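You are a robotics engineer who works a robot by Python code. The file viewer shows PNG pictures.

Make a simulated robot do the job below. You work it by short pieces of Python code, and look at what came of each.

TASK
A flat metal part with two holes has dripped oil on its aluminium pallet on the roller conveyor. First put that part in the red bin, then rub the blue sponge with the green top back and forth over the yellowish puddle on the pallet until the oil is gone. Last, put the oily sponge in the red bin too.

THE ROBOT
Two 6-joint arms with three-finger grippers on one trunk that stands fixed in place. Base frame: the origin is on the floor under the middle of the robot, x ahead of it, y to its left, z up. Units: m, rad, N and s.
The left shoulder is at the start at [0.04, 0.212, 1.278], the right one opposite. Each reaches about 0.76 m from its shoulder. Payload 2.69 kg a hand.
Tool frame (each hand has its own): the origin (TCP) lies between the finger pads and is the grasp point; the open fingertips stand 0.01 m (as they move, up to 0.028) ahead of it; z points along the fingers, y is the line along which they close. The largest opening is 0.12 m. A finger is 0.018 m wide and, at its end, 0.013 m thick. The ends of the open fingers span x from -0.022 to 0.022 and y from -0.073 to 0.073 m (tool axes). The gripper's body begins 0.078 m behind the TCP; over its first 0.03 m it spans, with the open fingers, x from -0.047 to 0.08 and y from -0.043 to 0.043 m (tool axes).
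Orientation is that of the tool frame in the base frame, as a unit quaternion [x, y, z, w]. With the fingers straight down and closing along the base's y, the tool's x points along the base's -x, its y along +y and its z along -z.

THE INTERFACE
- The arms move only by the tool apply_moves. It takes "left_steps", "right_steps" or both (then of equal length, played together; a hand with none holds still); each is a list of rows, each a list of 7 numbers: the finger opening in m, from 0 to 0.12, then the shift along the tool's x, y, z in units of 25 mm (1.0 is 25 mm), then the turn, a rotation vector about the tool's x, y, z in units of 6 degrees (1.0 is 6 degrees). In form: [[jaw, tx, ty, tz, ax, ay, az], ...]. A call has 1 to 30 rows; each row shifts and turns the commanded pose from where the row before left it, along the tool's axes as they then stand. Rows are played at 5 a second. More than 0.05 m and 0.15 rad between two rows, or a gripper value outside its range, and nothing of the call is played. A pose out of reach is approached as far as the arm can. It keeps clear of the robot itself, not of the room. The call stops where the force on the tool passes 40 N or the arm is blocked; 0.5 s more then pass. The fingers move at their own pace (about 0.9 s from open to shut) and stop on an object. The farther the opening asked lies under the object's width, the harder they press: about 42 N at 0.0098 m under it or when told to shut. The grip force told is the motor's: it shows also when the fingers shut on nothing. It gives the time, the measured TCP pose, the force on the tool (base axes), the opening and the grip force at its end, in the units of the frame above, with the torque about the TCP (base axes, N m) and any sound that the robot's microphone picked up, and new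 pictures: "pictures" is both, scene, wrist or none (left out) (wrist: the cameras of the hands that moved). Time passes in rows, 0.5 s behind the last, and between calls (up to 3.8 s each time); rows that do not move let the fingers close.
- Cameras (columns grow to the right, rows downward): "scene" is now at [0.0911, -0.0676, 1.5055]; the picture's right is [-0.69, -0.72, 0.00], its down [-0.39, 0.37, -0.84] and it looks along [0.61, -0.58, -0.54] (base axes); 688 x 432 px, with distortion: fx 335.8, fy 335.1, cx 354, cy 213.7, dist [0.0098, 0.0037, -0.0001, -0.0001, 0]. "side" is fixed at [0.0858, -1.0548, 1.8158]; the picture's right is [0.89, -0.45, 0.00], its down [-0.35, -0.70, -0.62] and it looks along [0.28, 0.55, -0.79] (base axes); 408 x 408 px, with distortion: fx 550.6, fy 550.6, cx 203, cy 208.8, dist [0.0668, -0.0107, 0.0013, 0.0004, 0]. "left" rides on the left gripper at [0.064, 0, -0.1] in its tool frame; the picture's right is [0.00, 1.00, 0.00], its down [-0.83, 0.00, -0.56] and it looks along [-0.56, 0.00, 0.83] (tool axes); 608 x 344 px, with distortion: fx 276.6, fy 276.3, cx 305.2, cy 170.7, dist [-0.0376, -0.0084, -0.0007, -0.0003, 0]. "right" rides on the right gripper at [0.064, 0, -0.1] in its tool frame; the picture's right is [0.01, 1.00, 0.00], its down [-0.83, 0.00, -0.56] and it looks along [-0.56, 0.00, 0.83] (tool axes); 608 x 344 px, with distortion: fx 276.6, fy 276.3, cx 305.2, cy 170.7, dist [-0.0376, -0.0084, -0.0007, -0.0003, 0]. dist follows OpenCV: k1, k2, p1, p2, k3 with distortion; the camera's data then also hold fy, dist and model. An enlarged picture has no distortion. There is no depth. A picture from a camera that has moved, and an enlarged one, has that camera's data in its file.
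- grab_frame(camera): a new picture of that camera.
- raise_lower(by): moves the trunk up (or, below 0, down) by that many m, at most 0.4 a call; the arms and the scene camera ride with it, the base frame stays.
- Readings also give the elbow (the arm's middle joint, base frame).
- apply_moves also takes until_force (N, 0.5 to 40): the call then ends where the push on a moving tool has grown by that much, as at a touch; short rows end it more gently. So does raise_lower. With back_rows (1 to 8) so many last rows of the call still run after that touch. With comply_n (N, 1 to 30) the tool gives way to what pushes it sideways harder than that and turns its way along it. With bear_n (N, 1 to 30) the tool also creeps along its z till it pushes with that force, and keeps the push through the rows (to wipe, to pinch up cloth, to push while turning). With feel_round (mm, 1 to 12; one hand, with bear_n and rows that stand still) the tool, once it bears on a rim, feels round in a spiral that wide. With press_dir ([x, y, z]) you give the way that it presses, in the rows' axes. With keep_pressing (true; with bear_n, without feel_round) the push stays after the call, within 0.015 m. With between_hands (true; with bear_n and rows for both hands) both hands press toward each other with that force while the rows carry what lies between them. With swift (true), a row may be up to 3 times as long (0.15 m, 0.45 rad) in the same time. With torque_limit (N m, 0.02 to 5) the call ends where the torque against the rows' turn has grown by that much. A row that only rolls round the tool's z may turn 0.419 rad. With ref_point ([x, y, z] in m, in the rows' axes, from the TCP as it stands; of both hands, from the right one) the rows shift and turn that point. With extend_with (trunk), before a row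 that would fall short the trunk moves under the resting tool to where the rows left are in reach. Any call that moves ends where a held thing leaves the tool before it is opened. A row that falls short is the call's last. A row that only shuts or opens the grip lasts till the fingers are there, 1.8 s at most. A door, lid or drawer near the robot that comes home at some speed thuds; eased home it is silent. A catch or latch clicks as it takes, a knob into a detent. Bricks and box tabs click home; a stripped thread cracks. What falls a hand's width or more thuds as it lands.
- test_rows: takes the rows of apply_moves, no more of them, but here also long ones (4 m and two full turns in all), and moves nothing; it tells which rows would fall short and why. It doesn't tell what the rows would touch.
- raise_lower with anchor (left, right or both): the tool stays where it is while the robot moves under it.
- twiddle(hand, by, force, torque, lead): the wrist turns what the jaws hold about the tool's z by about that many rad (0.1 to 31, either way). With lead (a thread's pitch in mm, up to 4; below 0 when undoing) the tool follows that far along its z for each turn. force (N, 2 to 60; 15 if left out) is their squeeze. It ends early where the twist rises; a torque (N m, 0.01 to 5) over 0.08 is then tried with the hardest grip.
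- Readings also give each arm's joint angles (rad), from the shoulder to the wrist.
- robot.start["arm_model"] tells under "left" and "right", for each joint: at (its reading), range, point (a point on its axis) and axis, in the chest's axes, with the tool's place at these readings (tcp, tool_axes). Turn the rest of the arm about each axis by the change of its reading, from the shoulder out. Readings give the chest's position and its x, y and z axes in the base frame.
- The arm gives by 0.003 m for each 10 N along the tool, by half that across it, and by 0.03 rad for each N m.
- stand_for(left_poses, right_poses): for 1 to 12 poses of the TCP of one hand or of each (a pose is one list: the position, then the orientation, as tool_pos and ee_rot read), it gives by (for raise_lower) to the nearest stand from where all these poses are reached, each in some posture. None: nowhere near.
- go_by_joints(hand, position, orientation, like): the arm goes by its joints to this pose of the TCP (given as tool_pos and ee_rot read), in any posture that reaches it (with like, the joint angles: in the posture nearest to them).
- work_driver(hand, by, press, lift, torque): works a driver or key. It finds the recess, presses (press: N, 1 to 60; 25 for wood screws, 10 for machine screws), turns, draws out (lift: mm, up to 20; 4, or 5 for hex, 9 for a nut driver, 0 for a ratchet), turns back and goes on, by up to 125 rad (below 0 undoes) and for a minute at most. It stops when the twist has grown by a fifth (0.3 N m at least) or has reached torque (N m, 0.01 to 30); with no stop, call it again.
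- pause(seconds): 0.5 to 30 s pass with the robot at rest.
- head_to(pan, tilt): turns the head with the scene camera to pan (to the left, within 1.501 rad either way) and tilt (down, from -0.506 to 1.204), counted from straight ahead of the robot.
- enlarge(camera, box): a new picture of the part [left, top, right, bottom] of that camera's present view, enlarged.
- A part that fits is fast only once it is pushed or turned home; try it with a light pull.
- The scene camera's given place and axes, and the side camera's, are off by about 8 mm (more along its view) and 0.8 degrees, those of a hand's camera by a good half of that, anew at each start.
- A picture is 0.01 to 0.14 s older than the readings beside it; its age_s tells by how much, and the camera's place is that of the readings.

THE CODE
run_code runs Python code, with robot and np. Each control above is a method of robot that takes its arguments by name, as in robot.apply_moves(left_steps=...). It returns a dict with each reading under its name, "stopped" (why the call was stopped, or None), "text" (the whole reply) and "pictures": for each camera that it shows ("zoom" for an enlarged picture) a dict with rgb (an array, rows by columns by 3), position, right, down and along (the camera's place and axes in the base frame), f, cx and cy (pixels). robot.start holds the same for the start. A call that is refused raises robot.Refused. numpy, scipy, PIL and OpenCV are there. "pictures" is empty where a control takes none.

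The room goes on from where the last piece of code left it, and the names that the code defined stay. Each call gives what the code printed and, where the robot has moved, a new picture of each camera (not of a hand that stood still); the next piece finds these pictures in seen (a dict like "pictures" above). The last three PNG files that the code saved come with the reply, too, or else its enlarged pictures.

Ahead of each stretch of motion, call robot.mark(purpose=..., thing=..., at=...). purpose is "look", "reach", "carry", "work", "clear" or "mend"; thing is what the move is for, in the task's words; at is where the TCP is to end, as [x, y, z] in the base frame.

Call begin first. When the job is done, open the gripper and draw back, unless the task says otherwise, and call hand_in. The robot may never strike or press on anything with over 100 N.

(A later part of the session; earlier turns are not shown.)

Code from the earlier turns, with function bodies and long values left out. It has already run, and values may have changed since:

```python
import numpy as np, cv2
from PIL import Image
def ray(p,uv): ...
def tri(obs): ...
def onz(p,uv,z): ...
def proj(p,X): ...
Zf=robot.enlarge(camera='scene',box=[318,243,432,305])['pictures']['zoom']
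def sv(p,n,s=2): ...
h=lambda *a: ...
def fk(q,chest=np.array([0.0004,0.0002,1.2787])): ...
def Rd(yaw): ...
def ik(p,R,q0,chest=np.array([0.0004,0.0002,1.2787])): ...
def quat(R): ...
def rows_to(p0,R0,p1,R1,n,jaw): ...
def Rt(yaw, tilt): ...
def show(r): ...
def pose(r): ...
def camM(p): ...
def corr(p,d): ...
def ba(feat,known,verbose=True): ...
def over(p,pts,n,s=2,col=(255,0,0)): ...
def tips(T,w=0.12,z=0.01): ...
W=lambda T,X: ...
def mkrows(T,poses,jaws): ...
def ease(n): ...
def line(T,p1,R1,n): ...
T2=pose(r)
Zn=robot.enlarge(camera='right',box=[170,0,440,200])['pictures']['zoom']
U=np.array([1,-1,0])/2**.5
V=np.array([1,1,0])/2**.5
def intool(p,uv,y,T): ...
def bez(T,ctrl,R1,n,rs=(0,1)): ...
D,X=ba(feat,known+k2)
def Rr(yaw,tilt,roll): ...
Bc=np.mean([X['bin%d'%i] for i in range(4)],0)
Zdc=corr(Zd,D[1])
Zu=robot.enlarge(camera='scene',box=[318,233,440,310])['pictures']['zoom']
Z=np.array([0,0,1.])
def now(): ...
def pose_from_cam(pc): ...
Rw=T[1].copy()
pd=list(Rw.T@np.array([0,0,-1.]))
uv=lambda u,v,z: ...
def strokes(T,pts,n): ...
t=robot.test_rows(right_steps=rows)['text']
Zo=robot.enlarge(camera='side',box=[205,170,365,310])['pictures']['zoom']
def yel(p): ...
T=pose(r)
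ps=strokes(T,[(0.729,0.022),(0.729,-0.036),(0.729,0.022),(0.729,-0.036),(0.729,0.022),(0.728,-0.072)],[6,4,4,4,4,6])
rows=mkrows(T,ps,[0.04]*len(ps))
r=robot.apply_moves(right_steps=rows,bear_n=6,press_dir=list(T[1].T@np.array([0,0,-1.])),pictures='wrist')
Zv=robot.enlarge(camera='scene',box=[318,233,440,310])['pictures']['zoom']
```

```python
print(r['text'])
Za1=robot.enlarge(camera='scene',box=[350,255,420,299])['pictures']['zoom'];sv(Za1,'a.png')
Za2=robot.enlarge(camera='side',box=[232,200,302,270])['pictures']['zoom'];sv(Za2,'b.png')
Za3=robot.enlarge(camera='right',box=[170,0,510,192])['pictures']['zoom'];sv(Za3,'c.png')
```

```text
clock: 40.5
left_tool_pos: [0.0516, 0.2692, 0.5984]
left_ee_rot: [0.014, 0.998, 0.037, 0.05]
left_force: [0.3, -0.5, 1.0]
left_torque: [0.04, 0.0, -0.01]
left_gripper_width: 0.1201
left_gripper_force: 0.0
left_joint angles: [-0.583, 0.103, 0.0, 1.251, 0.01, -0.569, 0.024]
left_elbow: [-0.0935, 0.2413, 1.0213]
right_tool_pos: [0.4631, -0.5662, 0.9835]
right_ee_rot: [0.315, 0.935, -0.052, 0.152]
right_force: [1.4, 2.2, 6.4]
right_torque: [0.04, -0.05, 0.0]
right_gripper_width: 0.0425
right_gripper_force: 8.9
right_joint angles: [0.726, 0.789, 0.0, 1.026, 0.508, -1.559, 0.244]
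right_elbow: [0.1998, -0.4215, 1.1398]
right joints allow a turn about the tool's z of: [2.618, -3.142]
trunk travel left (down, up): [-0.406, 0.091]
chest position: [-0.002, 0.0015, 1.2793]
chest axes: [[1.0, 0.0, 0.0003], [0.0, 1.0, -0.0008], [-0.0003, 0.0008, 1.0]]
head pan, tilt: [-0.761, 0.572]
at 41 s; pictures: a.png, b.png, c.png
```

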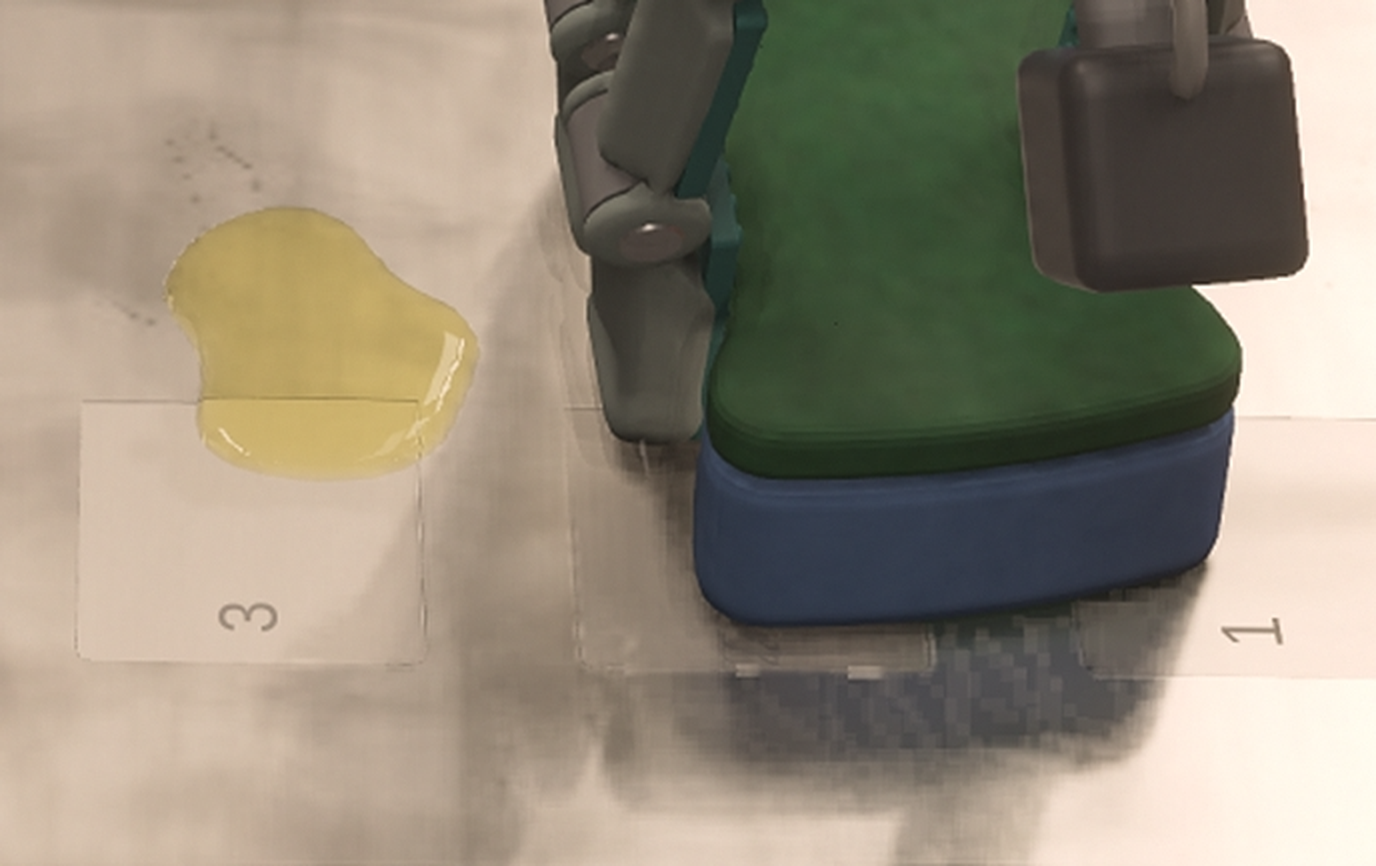

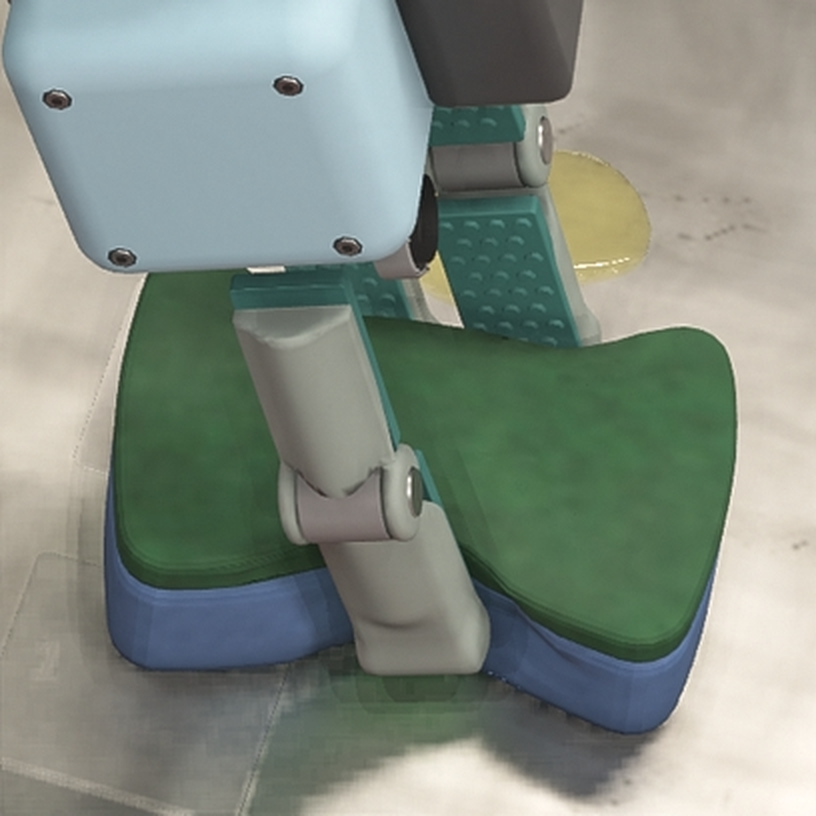

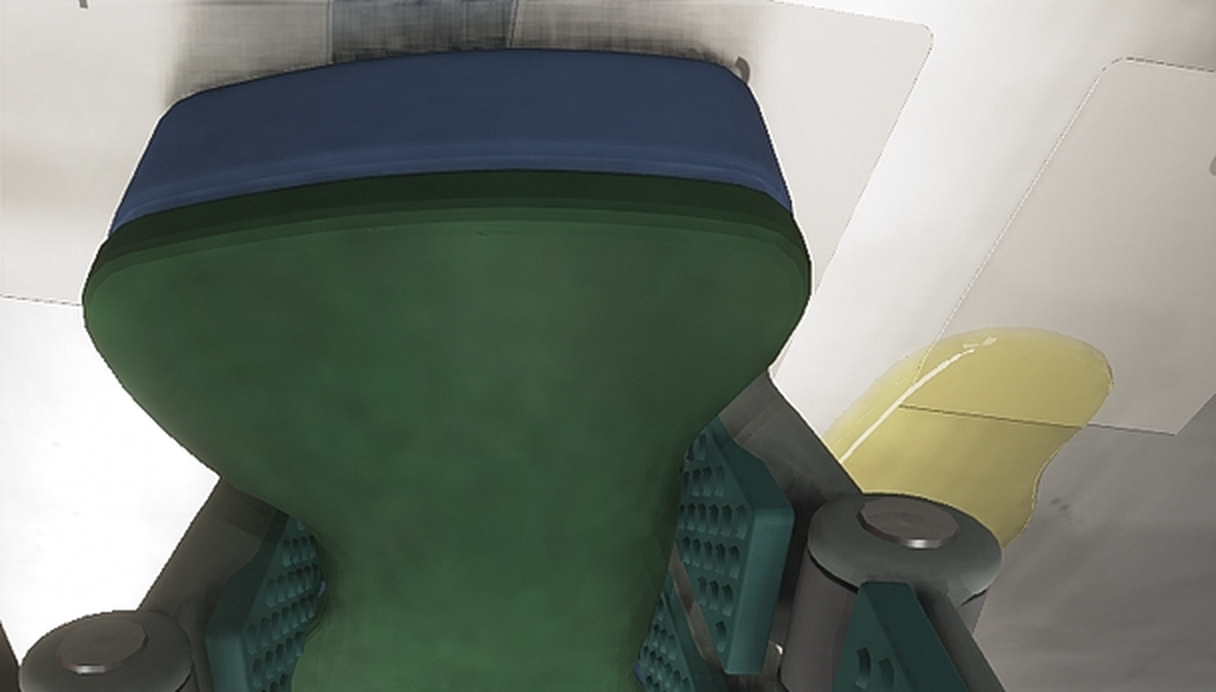

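```python
def samp(p,c,Xw,rad=3):
    u=proj(corr(p,D[c]),Xw);x,y=int(round(u[0])),int(round(u[1]));return p['rgb'][y-rad:y+rad+1,x-rad:x+rad+1].astype(float).mean((0,1))
Zvc=corr(Zv,D[0])
core=onz(Zvc,h(540,440),.949);film=onz(Zvc,h(605,385),.949);bg=onz(Zvc,h(380,430),.949)
for nm,p in [('start',Zf),('t17',Zu),('now',Zv)]:
    c_,f_,b_=[samp(p,0,x) for x in (core,film,bg)];print(nm,c_.round(0),f_.round(0),b_.round(0),(c_/b_).round(3),(f_/b_).round(3))
C_=np.array([onz(Zvc,h(*u),0.949) for u in [(457,410),(525,365),(635,445),(545,520),(478,505),(600,505)]]);print(C_@U,C_@V)
```

```text
start [175. 156.  97.] [174. 157. 115.] [205. 184. 164.] [0.852 0.846 0.592] [0.849 0.854 0.699]
t17 [156. 138.  85.] [154. 138. 101.] [184. 164. 147.] [0.849 0.844 0.581] [0.837 0.844 0.688]
now [184. 160.  97.] [189. 169. 150.] [197. 176. 157.] [0.935 0.906 0.621] [0.961 0.959 0.956]
[0.7415 0.7569 0.7309 0.7069 0.7112 0.7117] [ 0.0132 -0.002  -0.0259 -0.0058  0.0086 -0.0177]
at 41 s; pictures: none, as the robot has not moved
```

```python
T=pose(r)
ps=strokes(T,[(0.729,-0.005),(0.700,-0.005),(0.752,-0.003),(0.700,-0.005),(0.752,-0.003),(0.700,-0.005),(0.727,-0.072)],[5,3,4,4,4,4,6])
rows=mkrows(T,ps,[0.04]*len(ps))
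t=robot.test_rows(right_steps=rows)['text'];print(t)
if t.startswith('every'):
    robot.mark(purpose='work',thing='blue sponge on the yellowish puddle',at=list(ps[-1][0]))
    r=robot.apply_moves(right_steps=rows,bear_n=9,press_dir=list(T[1].T@np.array([0,0,-1.])),pictures='wrist');show(r)
    Zv=robot.enlarge(camera='scene',box=[318,233,440,310])['pictures']['zoom'];sv(Zv,'a.png');print(yel(Zv))
```

```text
every row is in reach
stopped None
  clock 47.0
  right_tool_pos [0.4632, -0.563, 0.9825]
  right_ee_rot [0.316, 0.935, -0.05, 0.152]
  right_force [1.8, 5.4, 9.9]
  right_torque [0.25, -0.09, 0.03]
  right_gripper_width 0.0425
  right_gripper_force 9.6
  right_joint angles [0.724, 0.787, 0.0, 1.031, 0.513, -1.56, 0.248]
  right_elbow [0.1973, -0.4185, 1.1433]
  chest position [-0.0002, 0.0037, 1.2798]
(array([182.4, 158.4,  96.4]), array([189.4, 169.5, 150.6]), np.float64(0.665))
at 47 s; pictures: scene, right, side, a.png
```

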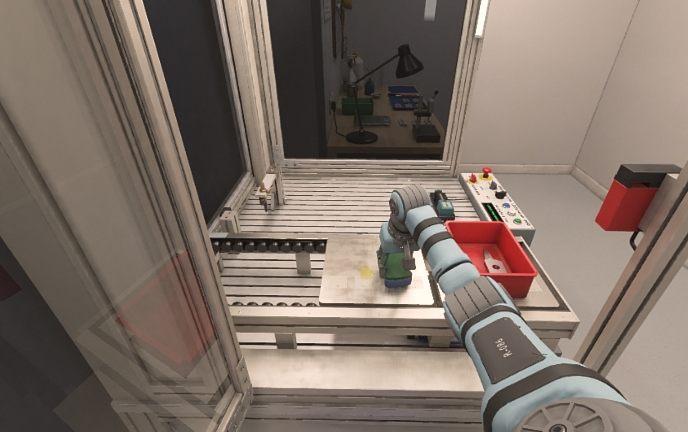

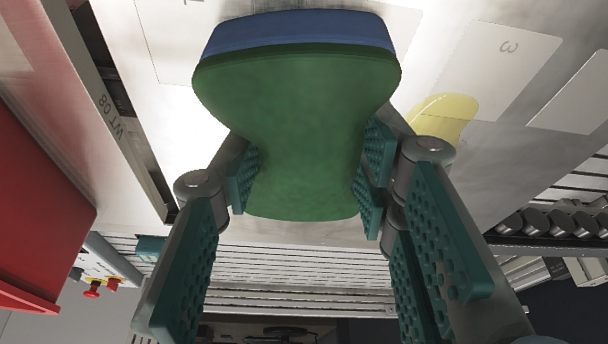

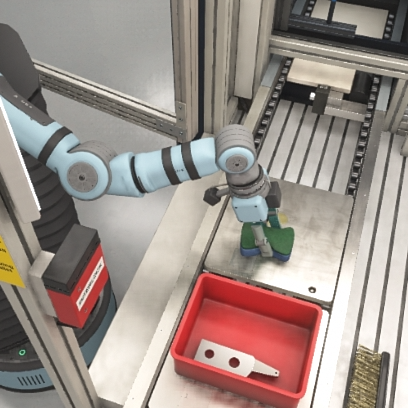

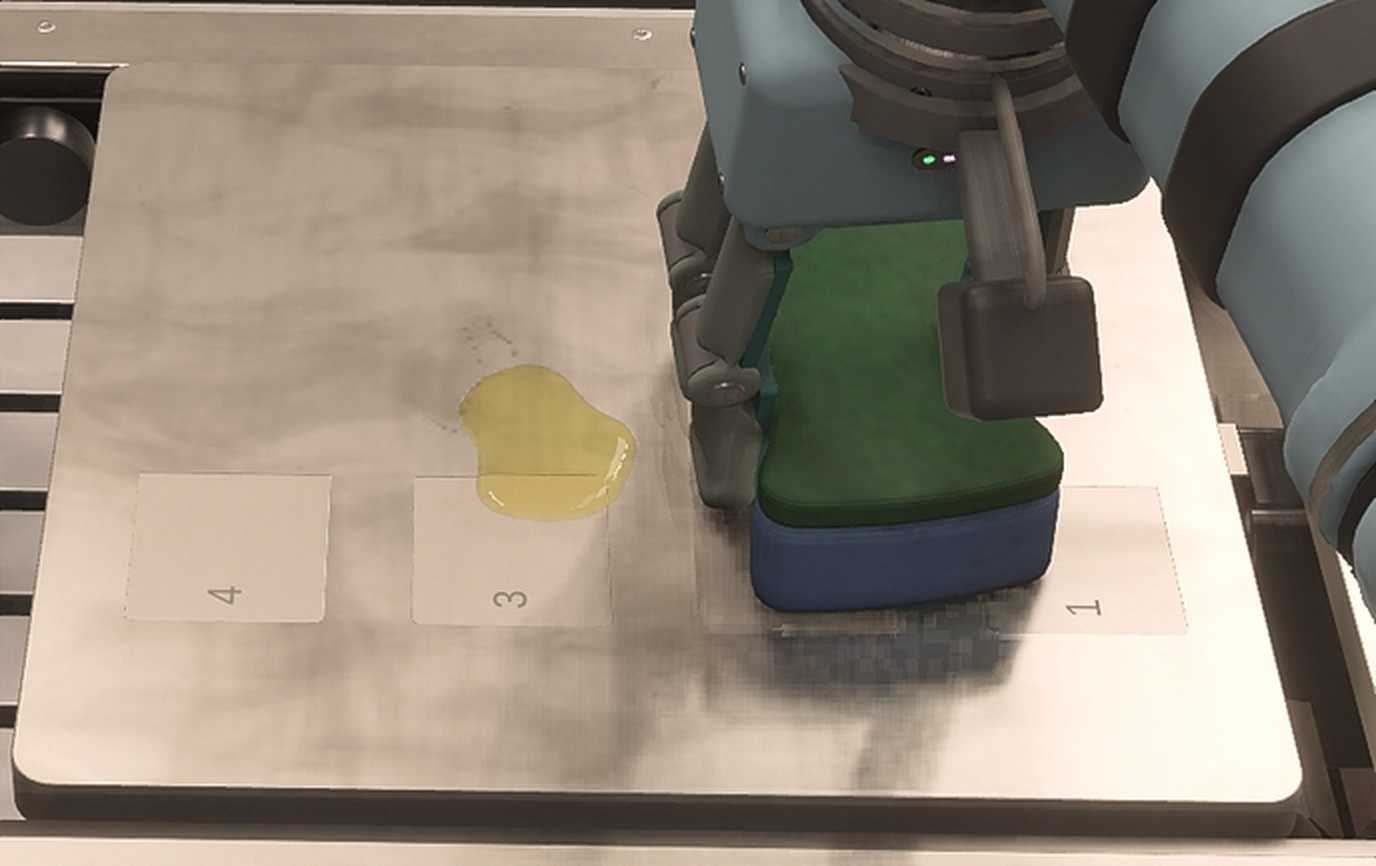

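```python
def ymap(p):
    im=cv2.GaussianBlur(p['rgb'].astype(np.float32),(0,0),1.2)+1
    return np.clip((im[...,2]/im[...,1]-0.78)/0.16,0,1)
m=np.hstack([ymap(Zu),ymap(Zv)]);Image.fromarray((m*255).astype(np.uint8)).save('a.png')
Zo2=robot.enlarge(camera='side',box=[205,170,365,310])['pictures']['zoom']
def ymap2(p):
    im=cv2.GaussianBlur(p['rgb'].astype(np.float32),(0,0),1.2)+1
    return np.clip((im[...,2]/im[...,1]-0.84)/0.16,0,1)
Image.fromarray((cv2.resize(ymap2(Zo2),None,fx=2,fy=2)*255).astype(np.uint8)).save('b.png')
d_=np.abs(Zo2['rgb'].astype(float)-Zo['rgb'].astype(float)).mean(2)
Image.fromarray(cv2.resize(np.clip(d_*10,0,255).astype(np.uint8),None,fx=2,fy=2)).save('c.png')
```

```text
at 47 s; pictures: a.png, b.png, c.png
```

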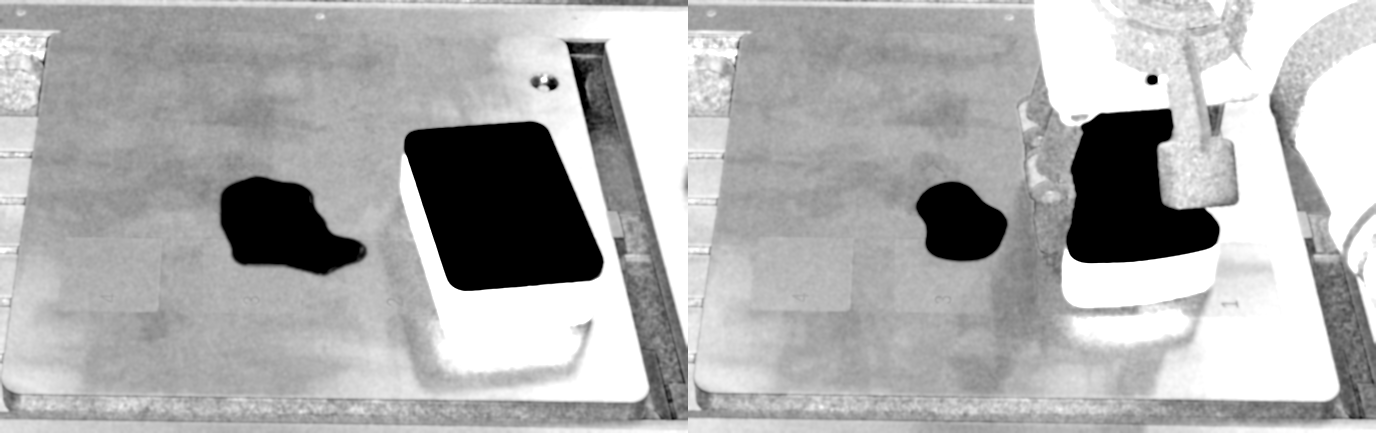

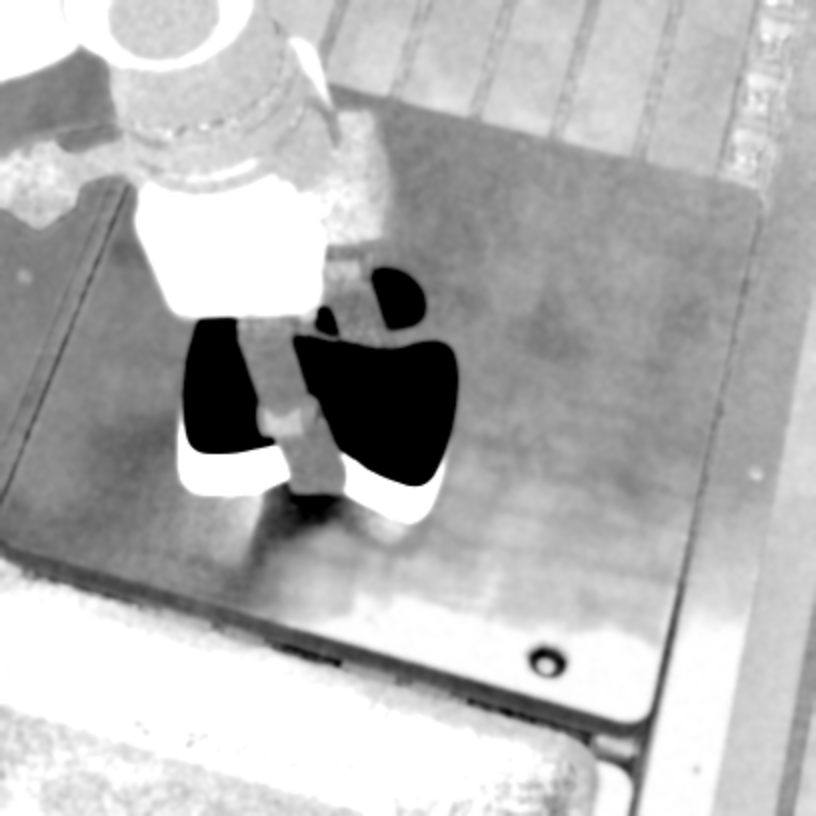

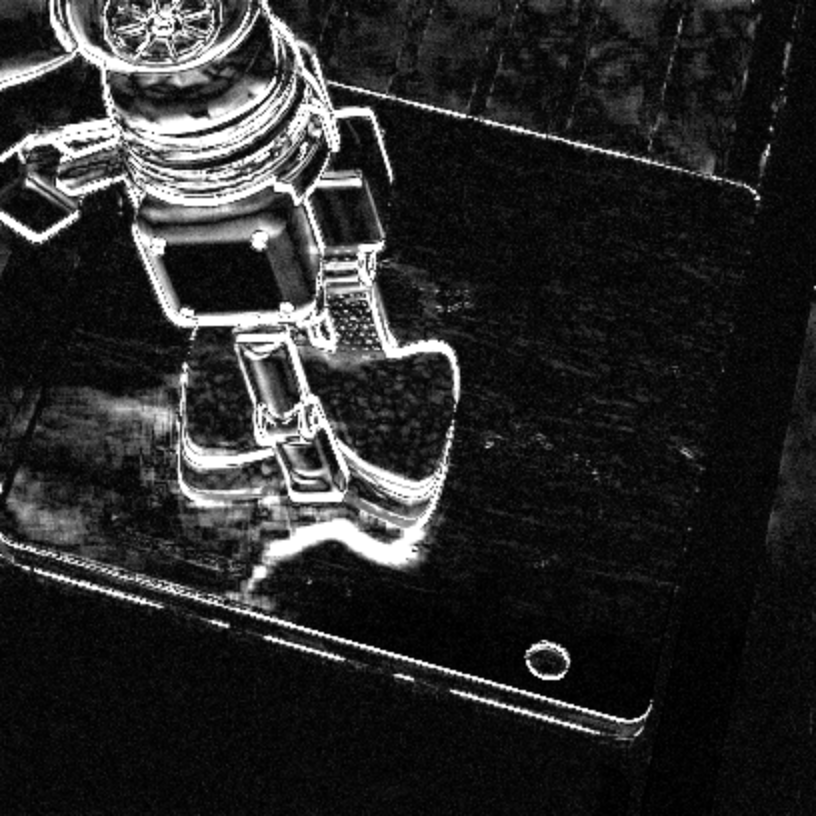

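```python
T=pose(r)
tg_=uv(0.729,-0.004,T[0][2])
robot.mark(purpose='work',thing='blue sponge on the yellowish puddle',at=list(tg_))
r=robot.apply_moves(right_steps=mkrows(T,line(T,tg_,T[1],6),[0.04]*6),bear_n=5,press_dir=list(T[1].T@np.array([0,0,-1.])),pictures='none');show(r)
T=pose(r)
robot.mark(purpose='mend',thing='blue sponge with the green top',at=[T[0][0],T[0][1],0.9905])
up=T[0].copy();up[2]=0.9905
ps=[(T[0],T[1]),(T[0],T[1]),((T[0]+up)/2,T[1]),(up,T[1])]
r=robot.apply_moves(right_steps=mkrows(T,ps,[0.06,0.074,0.074,0.074]),pictures='wrist');show(r)
Zo=robot.enlarge(camera='side',box=[205,170,365,310])['pictures']['zoom'];sv(Zo,'b.png')
```

```text
stopped None
  clock 48.7
  right_tool_pos [0.5115, -0.523, 0.9847]
  right_ee_rot [0.316, 0.935, -0.055, 0.15]
  right_force [-0.8, -0.5, 4.8]
  right_torque [-0.05, 0.06, -0.01]
  right_gripper_width 0.0421
  right_gripper_force 8.2
  right_joint angles [0.888, 0.613, 0.0, 0.899, 0.297, -1.553, 0.257]
  right_elbow [0.2407, -0.3824, 1.1498]
  chest position [-0.0012, 0.0015, 1.279]
stopped None
  clock 50.3
  right_tool_pos [0.5139, -0.5215, 0.9864]
  right_ee_rot [0.316, 0.935, -0.055, 0.15]
  right_force [0.3, 0.4, -0.1]
  right_torque [0.02, -0.01, 0.03]
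  right_gripper_width 0.0739
  right_gripper_force 0.1
  right_joint angles [0.89, 0.613, 0.0, 0.908, 0.295, -1.564, 0.258]
  right_elbow [0.2457, -0.3798, 1.1511]
  chest position [0.0003, 0.0003, 1.2791]
at 50 s; pictures: scene, right, side, b.png
```

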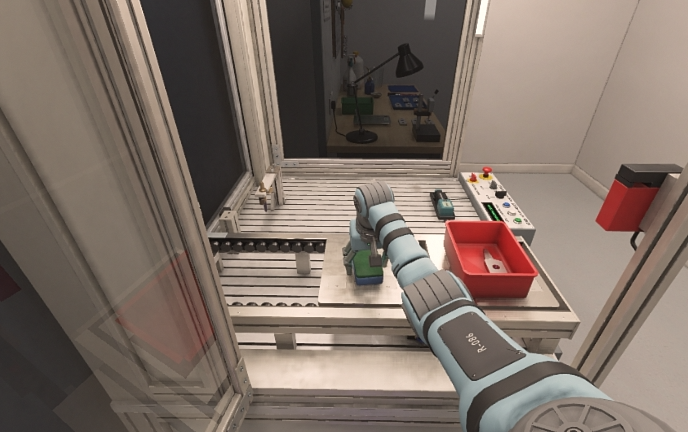

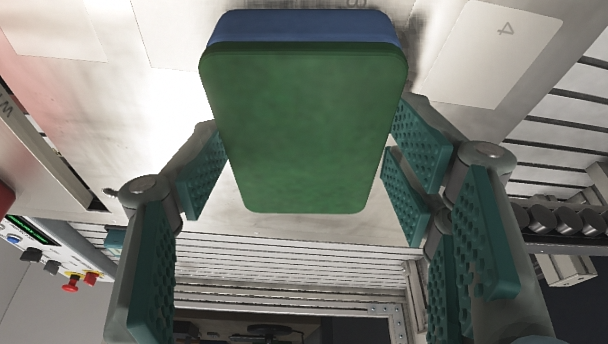

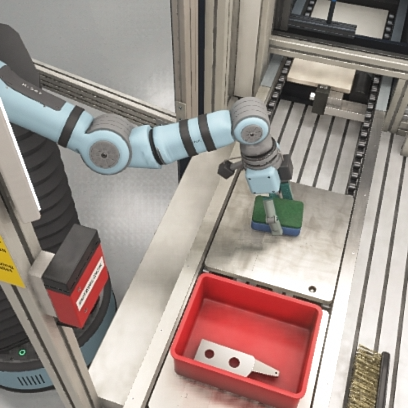

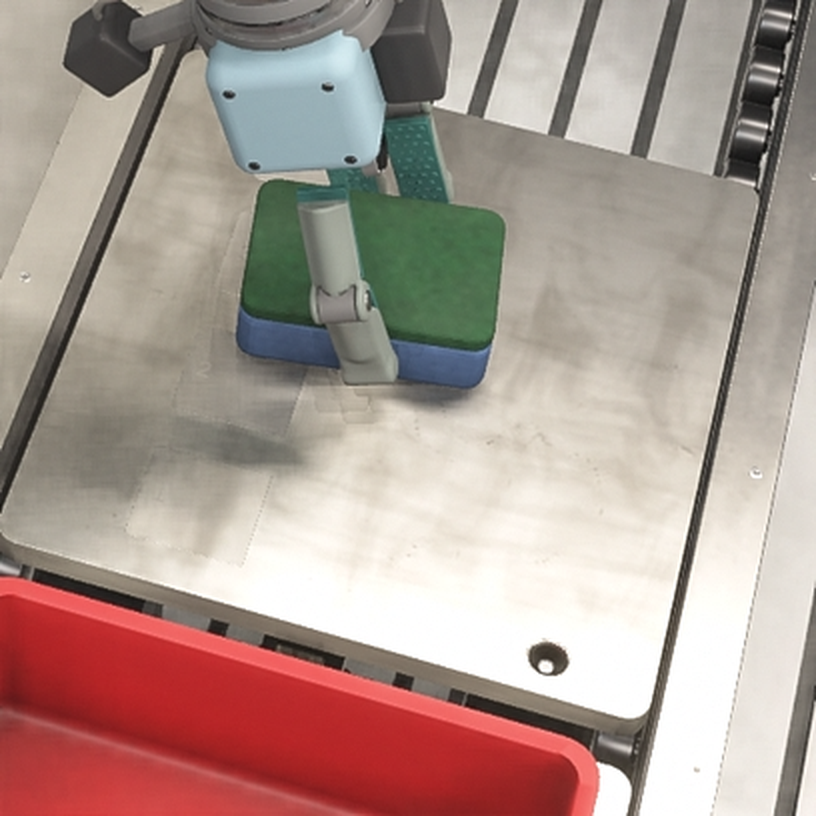

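```python
r=robot.pause(seconds=3);show(r)
T=pose(r);up=T[0].copy();up[2]=0.9905
r=robot.apply_moves(right_steps=mkrows(T,[(up,T[1])]*5,[0.074,0.07,0.042,0.042,0.042]),pictures='none');show(r)
T=pose(r)
ps=strokes(T,[(0.729,0.03),(0.729,-0.04),(0.729,0.03),(0.729,-0.04),(0.729,0.03),(0.728,-0.072)],[4,5,5,5,5,6])
rows=mkrows(T,ps,[0.042]*len(ps))
robot.mark(purpose='work',thing='blue sponge on the yellowish puddle',at=list(ps[-1][0]))
r=robot.apply_moves(right_steps=rows,bear_n=12,press_dir=list(T[1].T@np.array([0,0,-1.])),pictures='wrist');show(r)
Zv=robot.enlarge(camera='scene',box=[318,233,440,310])['pictures']['zoom'];sv(Zv,'a.png');print(yel(Zv))
Zo=robot.enlarge(camera='side',box=[205,170,365,310])['pictures']['zoom'];sv(Zo,'b.png')
```

```text
stopped None
  clock 53.3
  right_tool_pos [0.514, -0.5214, 0.9863]
  right_ee_rot [0.316, 0.935, -0.055, 0.15]
  right_force [0.5, -0.5, -1.1]
  right_torque [0.02, -0.01, -0.01]
  right_gripper_width 0.0739
  right_gripper_force 0.1
  right_joint angles [0.892, 0.611, 0.0, 0.908, 0.295, -1.562, 0.258]
  right_elbow [0.2457, -0.3798, 1.1511]
  chest position [0.0003, 0.0003, 1.2791]
stopped None
  clock 54.7
  right_tool_pos [0.5119, -0.5224, 0.9931]
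  right_ee_rot [0.316, 0.935, -0.055, 0.151]
  right_force [0.1, 1.0, 2.7]
  right_torque [-0.01, 0.0, -0.02]
  right_gripper_width 0.0437
  right_gripper_force 6.2
  right_joint angles [0.897, 0.616, 0.0, 0.918, 0.297, -1.58, 0.258]
  right_elbow [0.2431, -0.3786, 1.1518]
  chest position [-0.0009, 0.0002, 1.2792]
stopped None
  clock 61.2
  right_tool_pos [0.4676, -0.5613, 0.9846]
  right_ee_rot [0.315, 0.935, -0.049, 0.156]
  right_force [4.9, 3.2, 12.5]
  right_torque [0.21, -0.23, -0.01]
  right_gripper_width 0.0438
  right_gripper_force 9.0
  right_joint angles [0.724, 0.784, 0.0, 1.03, 0.51, -1.552, 0.248]
  right_elbow [0.2001, -0.4213, 1.1401]
  chest position [-0.0009, 0.0023, 1.2797]
(array([181.1, 157.4,  95.7]), array([188.6, 168.7, 149.7]), np.float64(0.666))
at 61 s; pictures: scene, right, side, a.png, b.png
```

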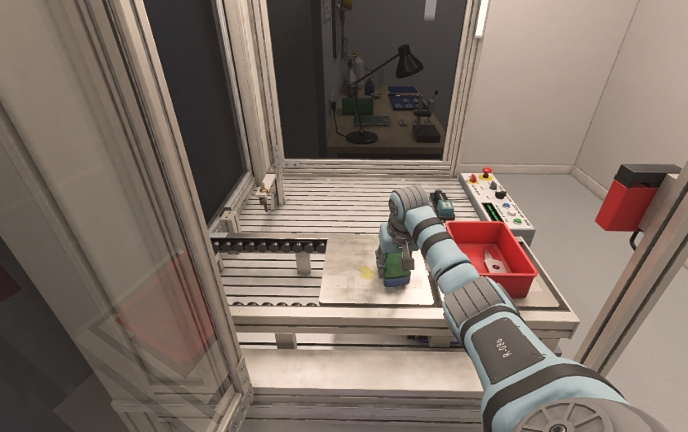

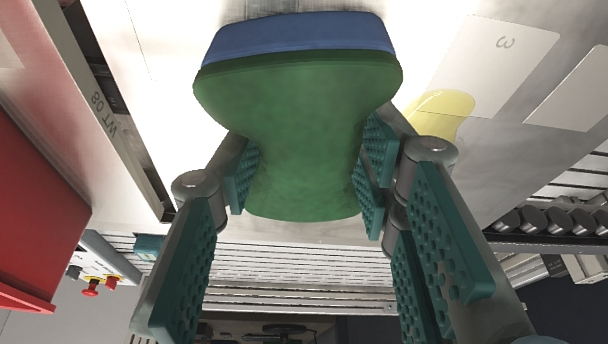

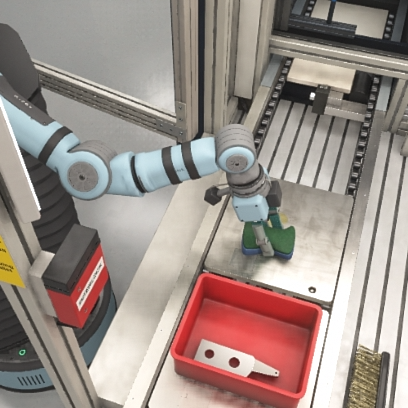

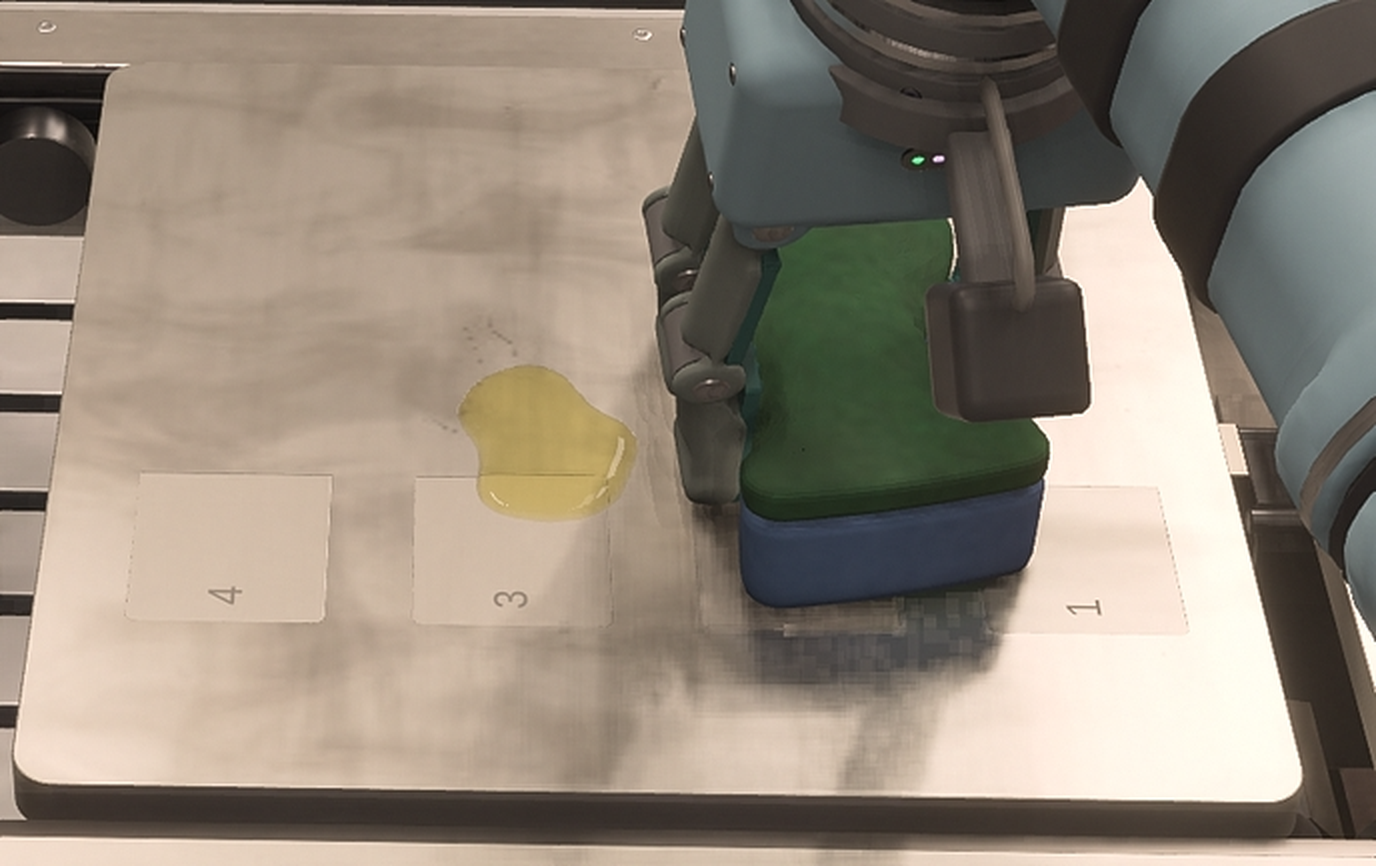

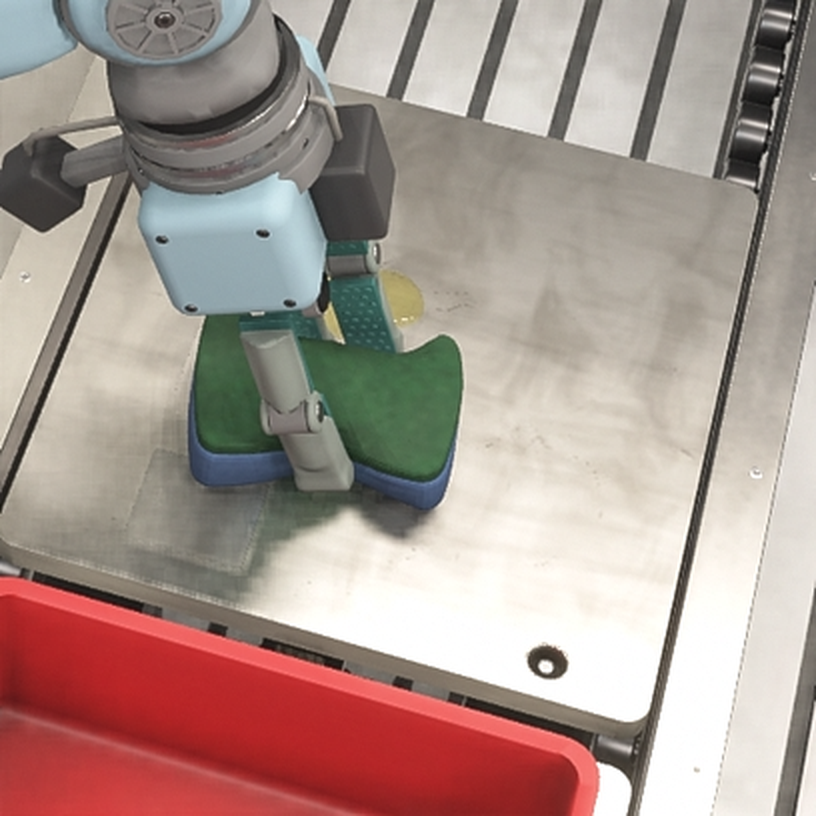

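```python
T=pose(r)
ps=strokes(T,[(0.700,0.045),(0.690,-0.055),(0.682,0.045),(0.690,-0.055),(0.700,0.04),(0.712,-0.085)],[6,5,5,4,4,6])
rows=mkrows(T,ps,[0.042]*len(ps))
t=robot.test_rows(right_steps=rows)['text'];print(t)
if t.startswith('every'):
    robot.mark(purpose='work',thing='blue sponge on the yellowish puddle',at=list(ps[-1][0]))
    r=robot.apply_moves(right_steps=rows,bear_n=8,press_dir=list(T[1].T@np.array([0,0,-1.])),pictures='wrist');show(r)
    Zv=robot.enlarge(camera='scene',box=[318,233,440,310])['pictures']['zoom'];sv(Zv,'a.png');print(yel(Zv))
```

```text
every row is in reach
stopped None
  clock 67.6
  right_tool_pos [0.4423, -0.5662, 0.9851]
  right_ee_rot [0.314, 0.936, -0.052, 0.154]
  right_force [3.0, 2.3, 7.7]
  right_torque [0.02, -0.1, 0.01]
  right_gripper_width 0.0438
  right_gripper_force 8.5
  right_joint angles [0.593, 0.866, 0.0, 1.178, 0.62, -1.578, 0.319]
  right_elbow [0.17, -0.4346, 1.1356]
  chest position [-0.001, 0.0009, 1.2792]
(array([192.7, 167.6, 102.9]), array([199. , 178.4, 158.8]), np.float64(0.669))
at 68 s; pictures: scene, right, side, a.png
```

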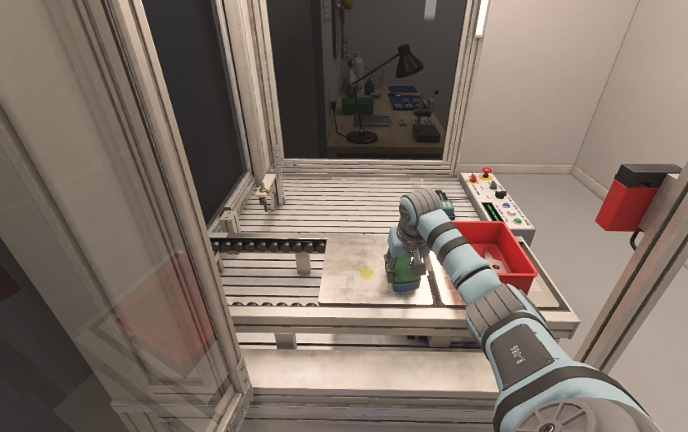

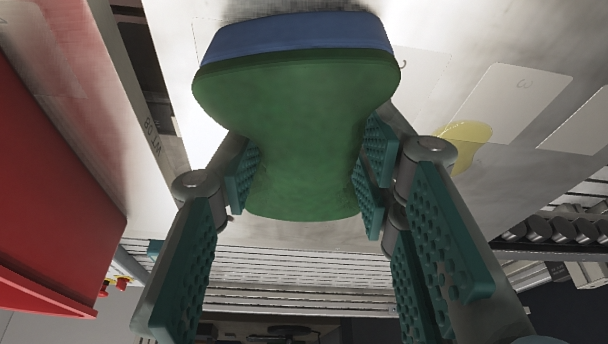

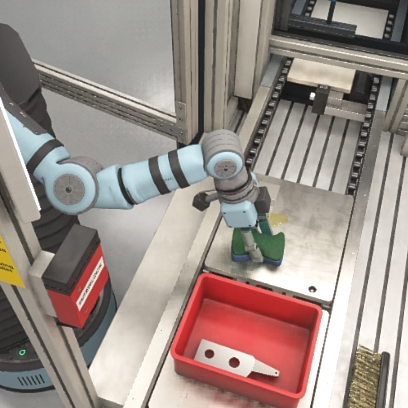

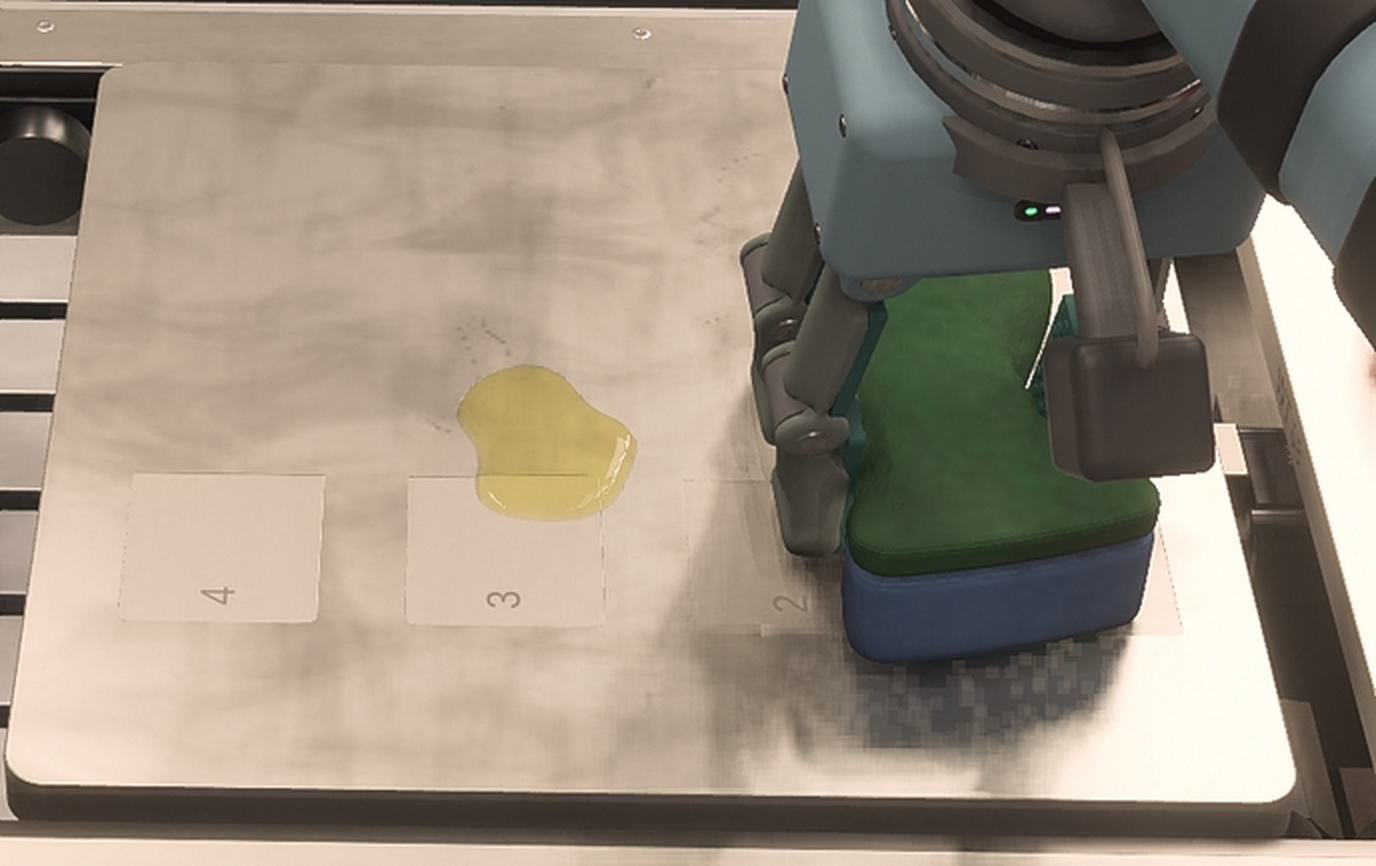

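```python
Znc=corr(Zn,D[2])
o,d_=ray(Znc,h(43,660));o=T2[1].T@(o-T2[0]);d_=T2[1].T@d_;print('knuckle',[o+d_*(x-o[0])/d_[0] for x in (0.009,0.005,0.0)])
print('part',[((onz(Zdc,h(*u),0.964)-Bc)@U,(onz(Zdc,h(*u),0.964)-Bc)@V) for u in [(193,457),(420,532),(535,610)]])
T=pose(r)
Rb=Rt(-45,18.5)
pf=Bc-0.018*U+0.011*V;pf[2]=1.0
pb=pf.copy();pb[2]=1.078
ps=bez(T,[T[0]+0.10*Z,T[0]+0.145*Z-0.03*V,pb+0.06*Z+0.05*V,pb+0.035*Z,pb],Rb,15,(0.2,0.85))
for p,R in ps: print(p,round((p-Bc)@V,3))
rows=mkrows(T,ps,[0.042]*len(ps))
t=robot.test_rows(right_steps=rows+mkrows(ps[-1],[(pf-0.01*Z,Rb)],[0.042]))['text'];print(t)
if t.startswith('every'):
    robot.mark(purpose='carry',thing='oily sponge',at=list(pf))
    r=robot.apply_moves(right_steps=rows,pictures='wrist');show(r)
    Zv=robot.enlarge(camera='scene',box=[318,233,440,310])['pictures']['zoom'];sv(Zv,'a.png');print(yel(Zv))
    Zo=robot.enlarge(camera='side',box=[160,160,408,408])['pictures']['zoom'];sv(Zo,'b.png')
```

```text
knuckle [array([ 0.009 , -0.0501, -0.0281]), array([ 0.005 , -0.0541, -0.023 ]), array([-0.    , -0.0591, -0.0167])]
part [(np.float64(-0.07116916737734326), np.float64(-0.009471159676232889)), (np.float64(0.015244818632732932), np.float64(-0.010906710633521265)), (np.float64(0.06126173095839926), np.float64(-0.02596384423733486))]
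[ 0.4422 -0.5663  0.9942] 0.203
[ 0.4418 -0.5667  1.0075] 0.203
[ 0.4406 -0.5681  1.0245] 0.201
[ 0.4377 -0.5714  1.0446] 0.197
[ 0.432  -0.5781  1.0663] 0.188
[ 0.4224 -0.5898  1.0868] 0.173
[ 0.4091 -0.6064  1.103 ] 0.152
[ 0.3934 -0.626   1.1135] 0.127
[ 0.3769 -0.6466  1.1186] 0.1
[ 0.3608 -0.6664  1.1191] 0.075
[ 0.3461 -0.6843  1.1156] 0.052
[ 0.3337 -0.699   1.1084] 0.033
[ 0.3247 -0.7093  1.0982] 0.019
[ 0.3201 -0.7143  1.087 ] 0.012
[ 0.3191 -0.7153  1.078 ] 0.011
every row is in reach
stopped None
  clock 70.9
  right_tool_pos [0.3171, -0.7168, 1.0751]
  right_ee_rot [0.38, 0.912, -0.063, 0.143]
  right_force [0.1, -0.5, -0.6]
  right_torque [0.01, 0.03, 0.01]
  right_gripper_width 0.0436
  right_gripper_force 6.2
  right_joint angles [0.66, 1.279, 0.0, 0.827, 0.895, -1.559, 0.038]
  right_elbow [0.1143, -0.4932, 1.227]
  chest position [0.0001, -0.0008, 1.2774]
(array([170.4, 148. ,  88.9]), array([175.9, 157.3, 139.5]), np.float64(0.658))
at 71 s; pictures: scene, right, side, a.png, b.png
```

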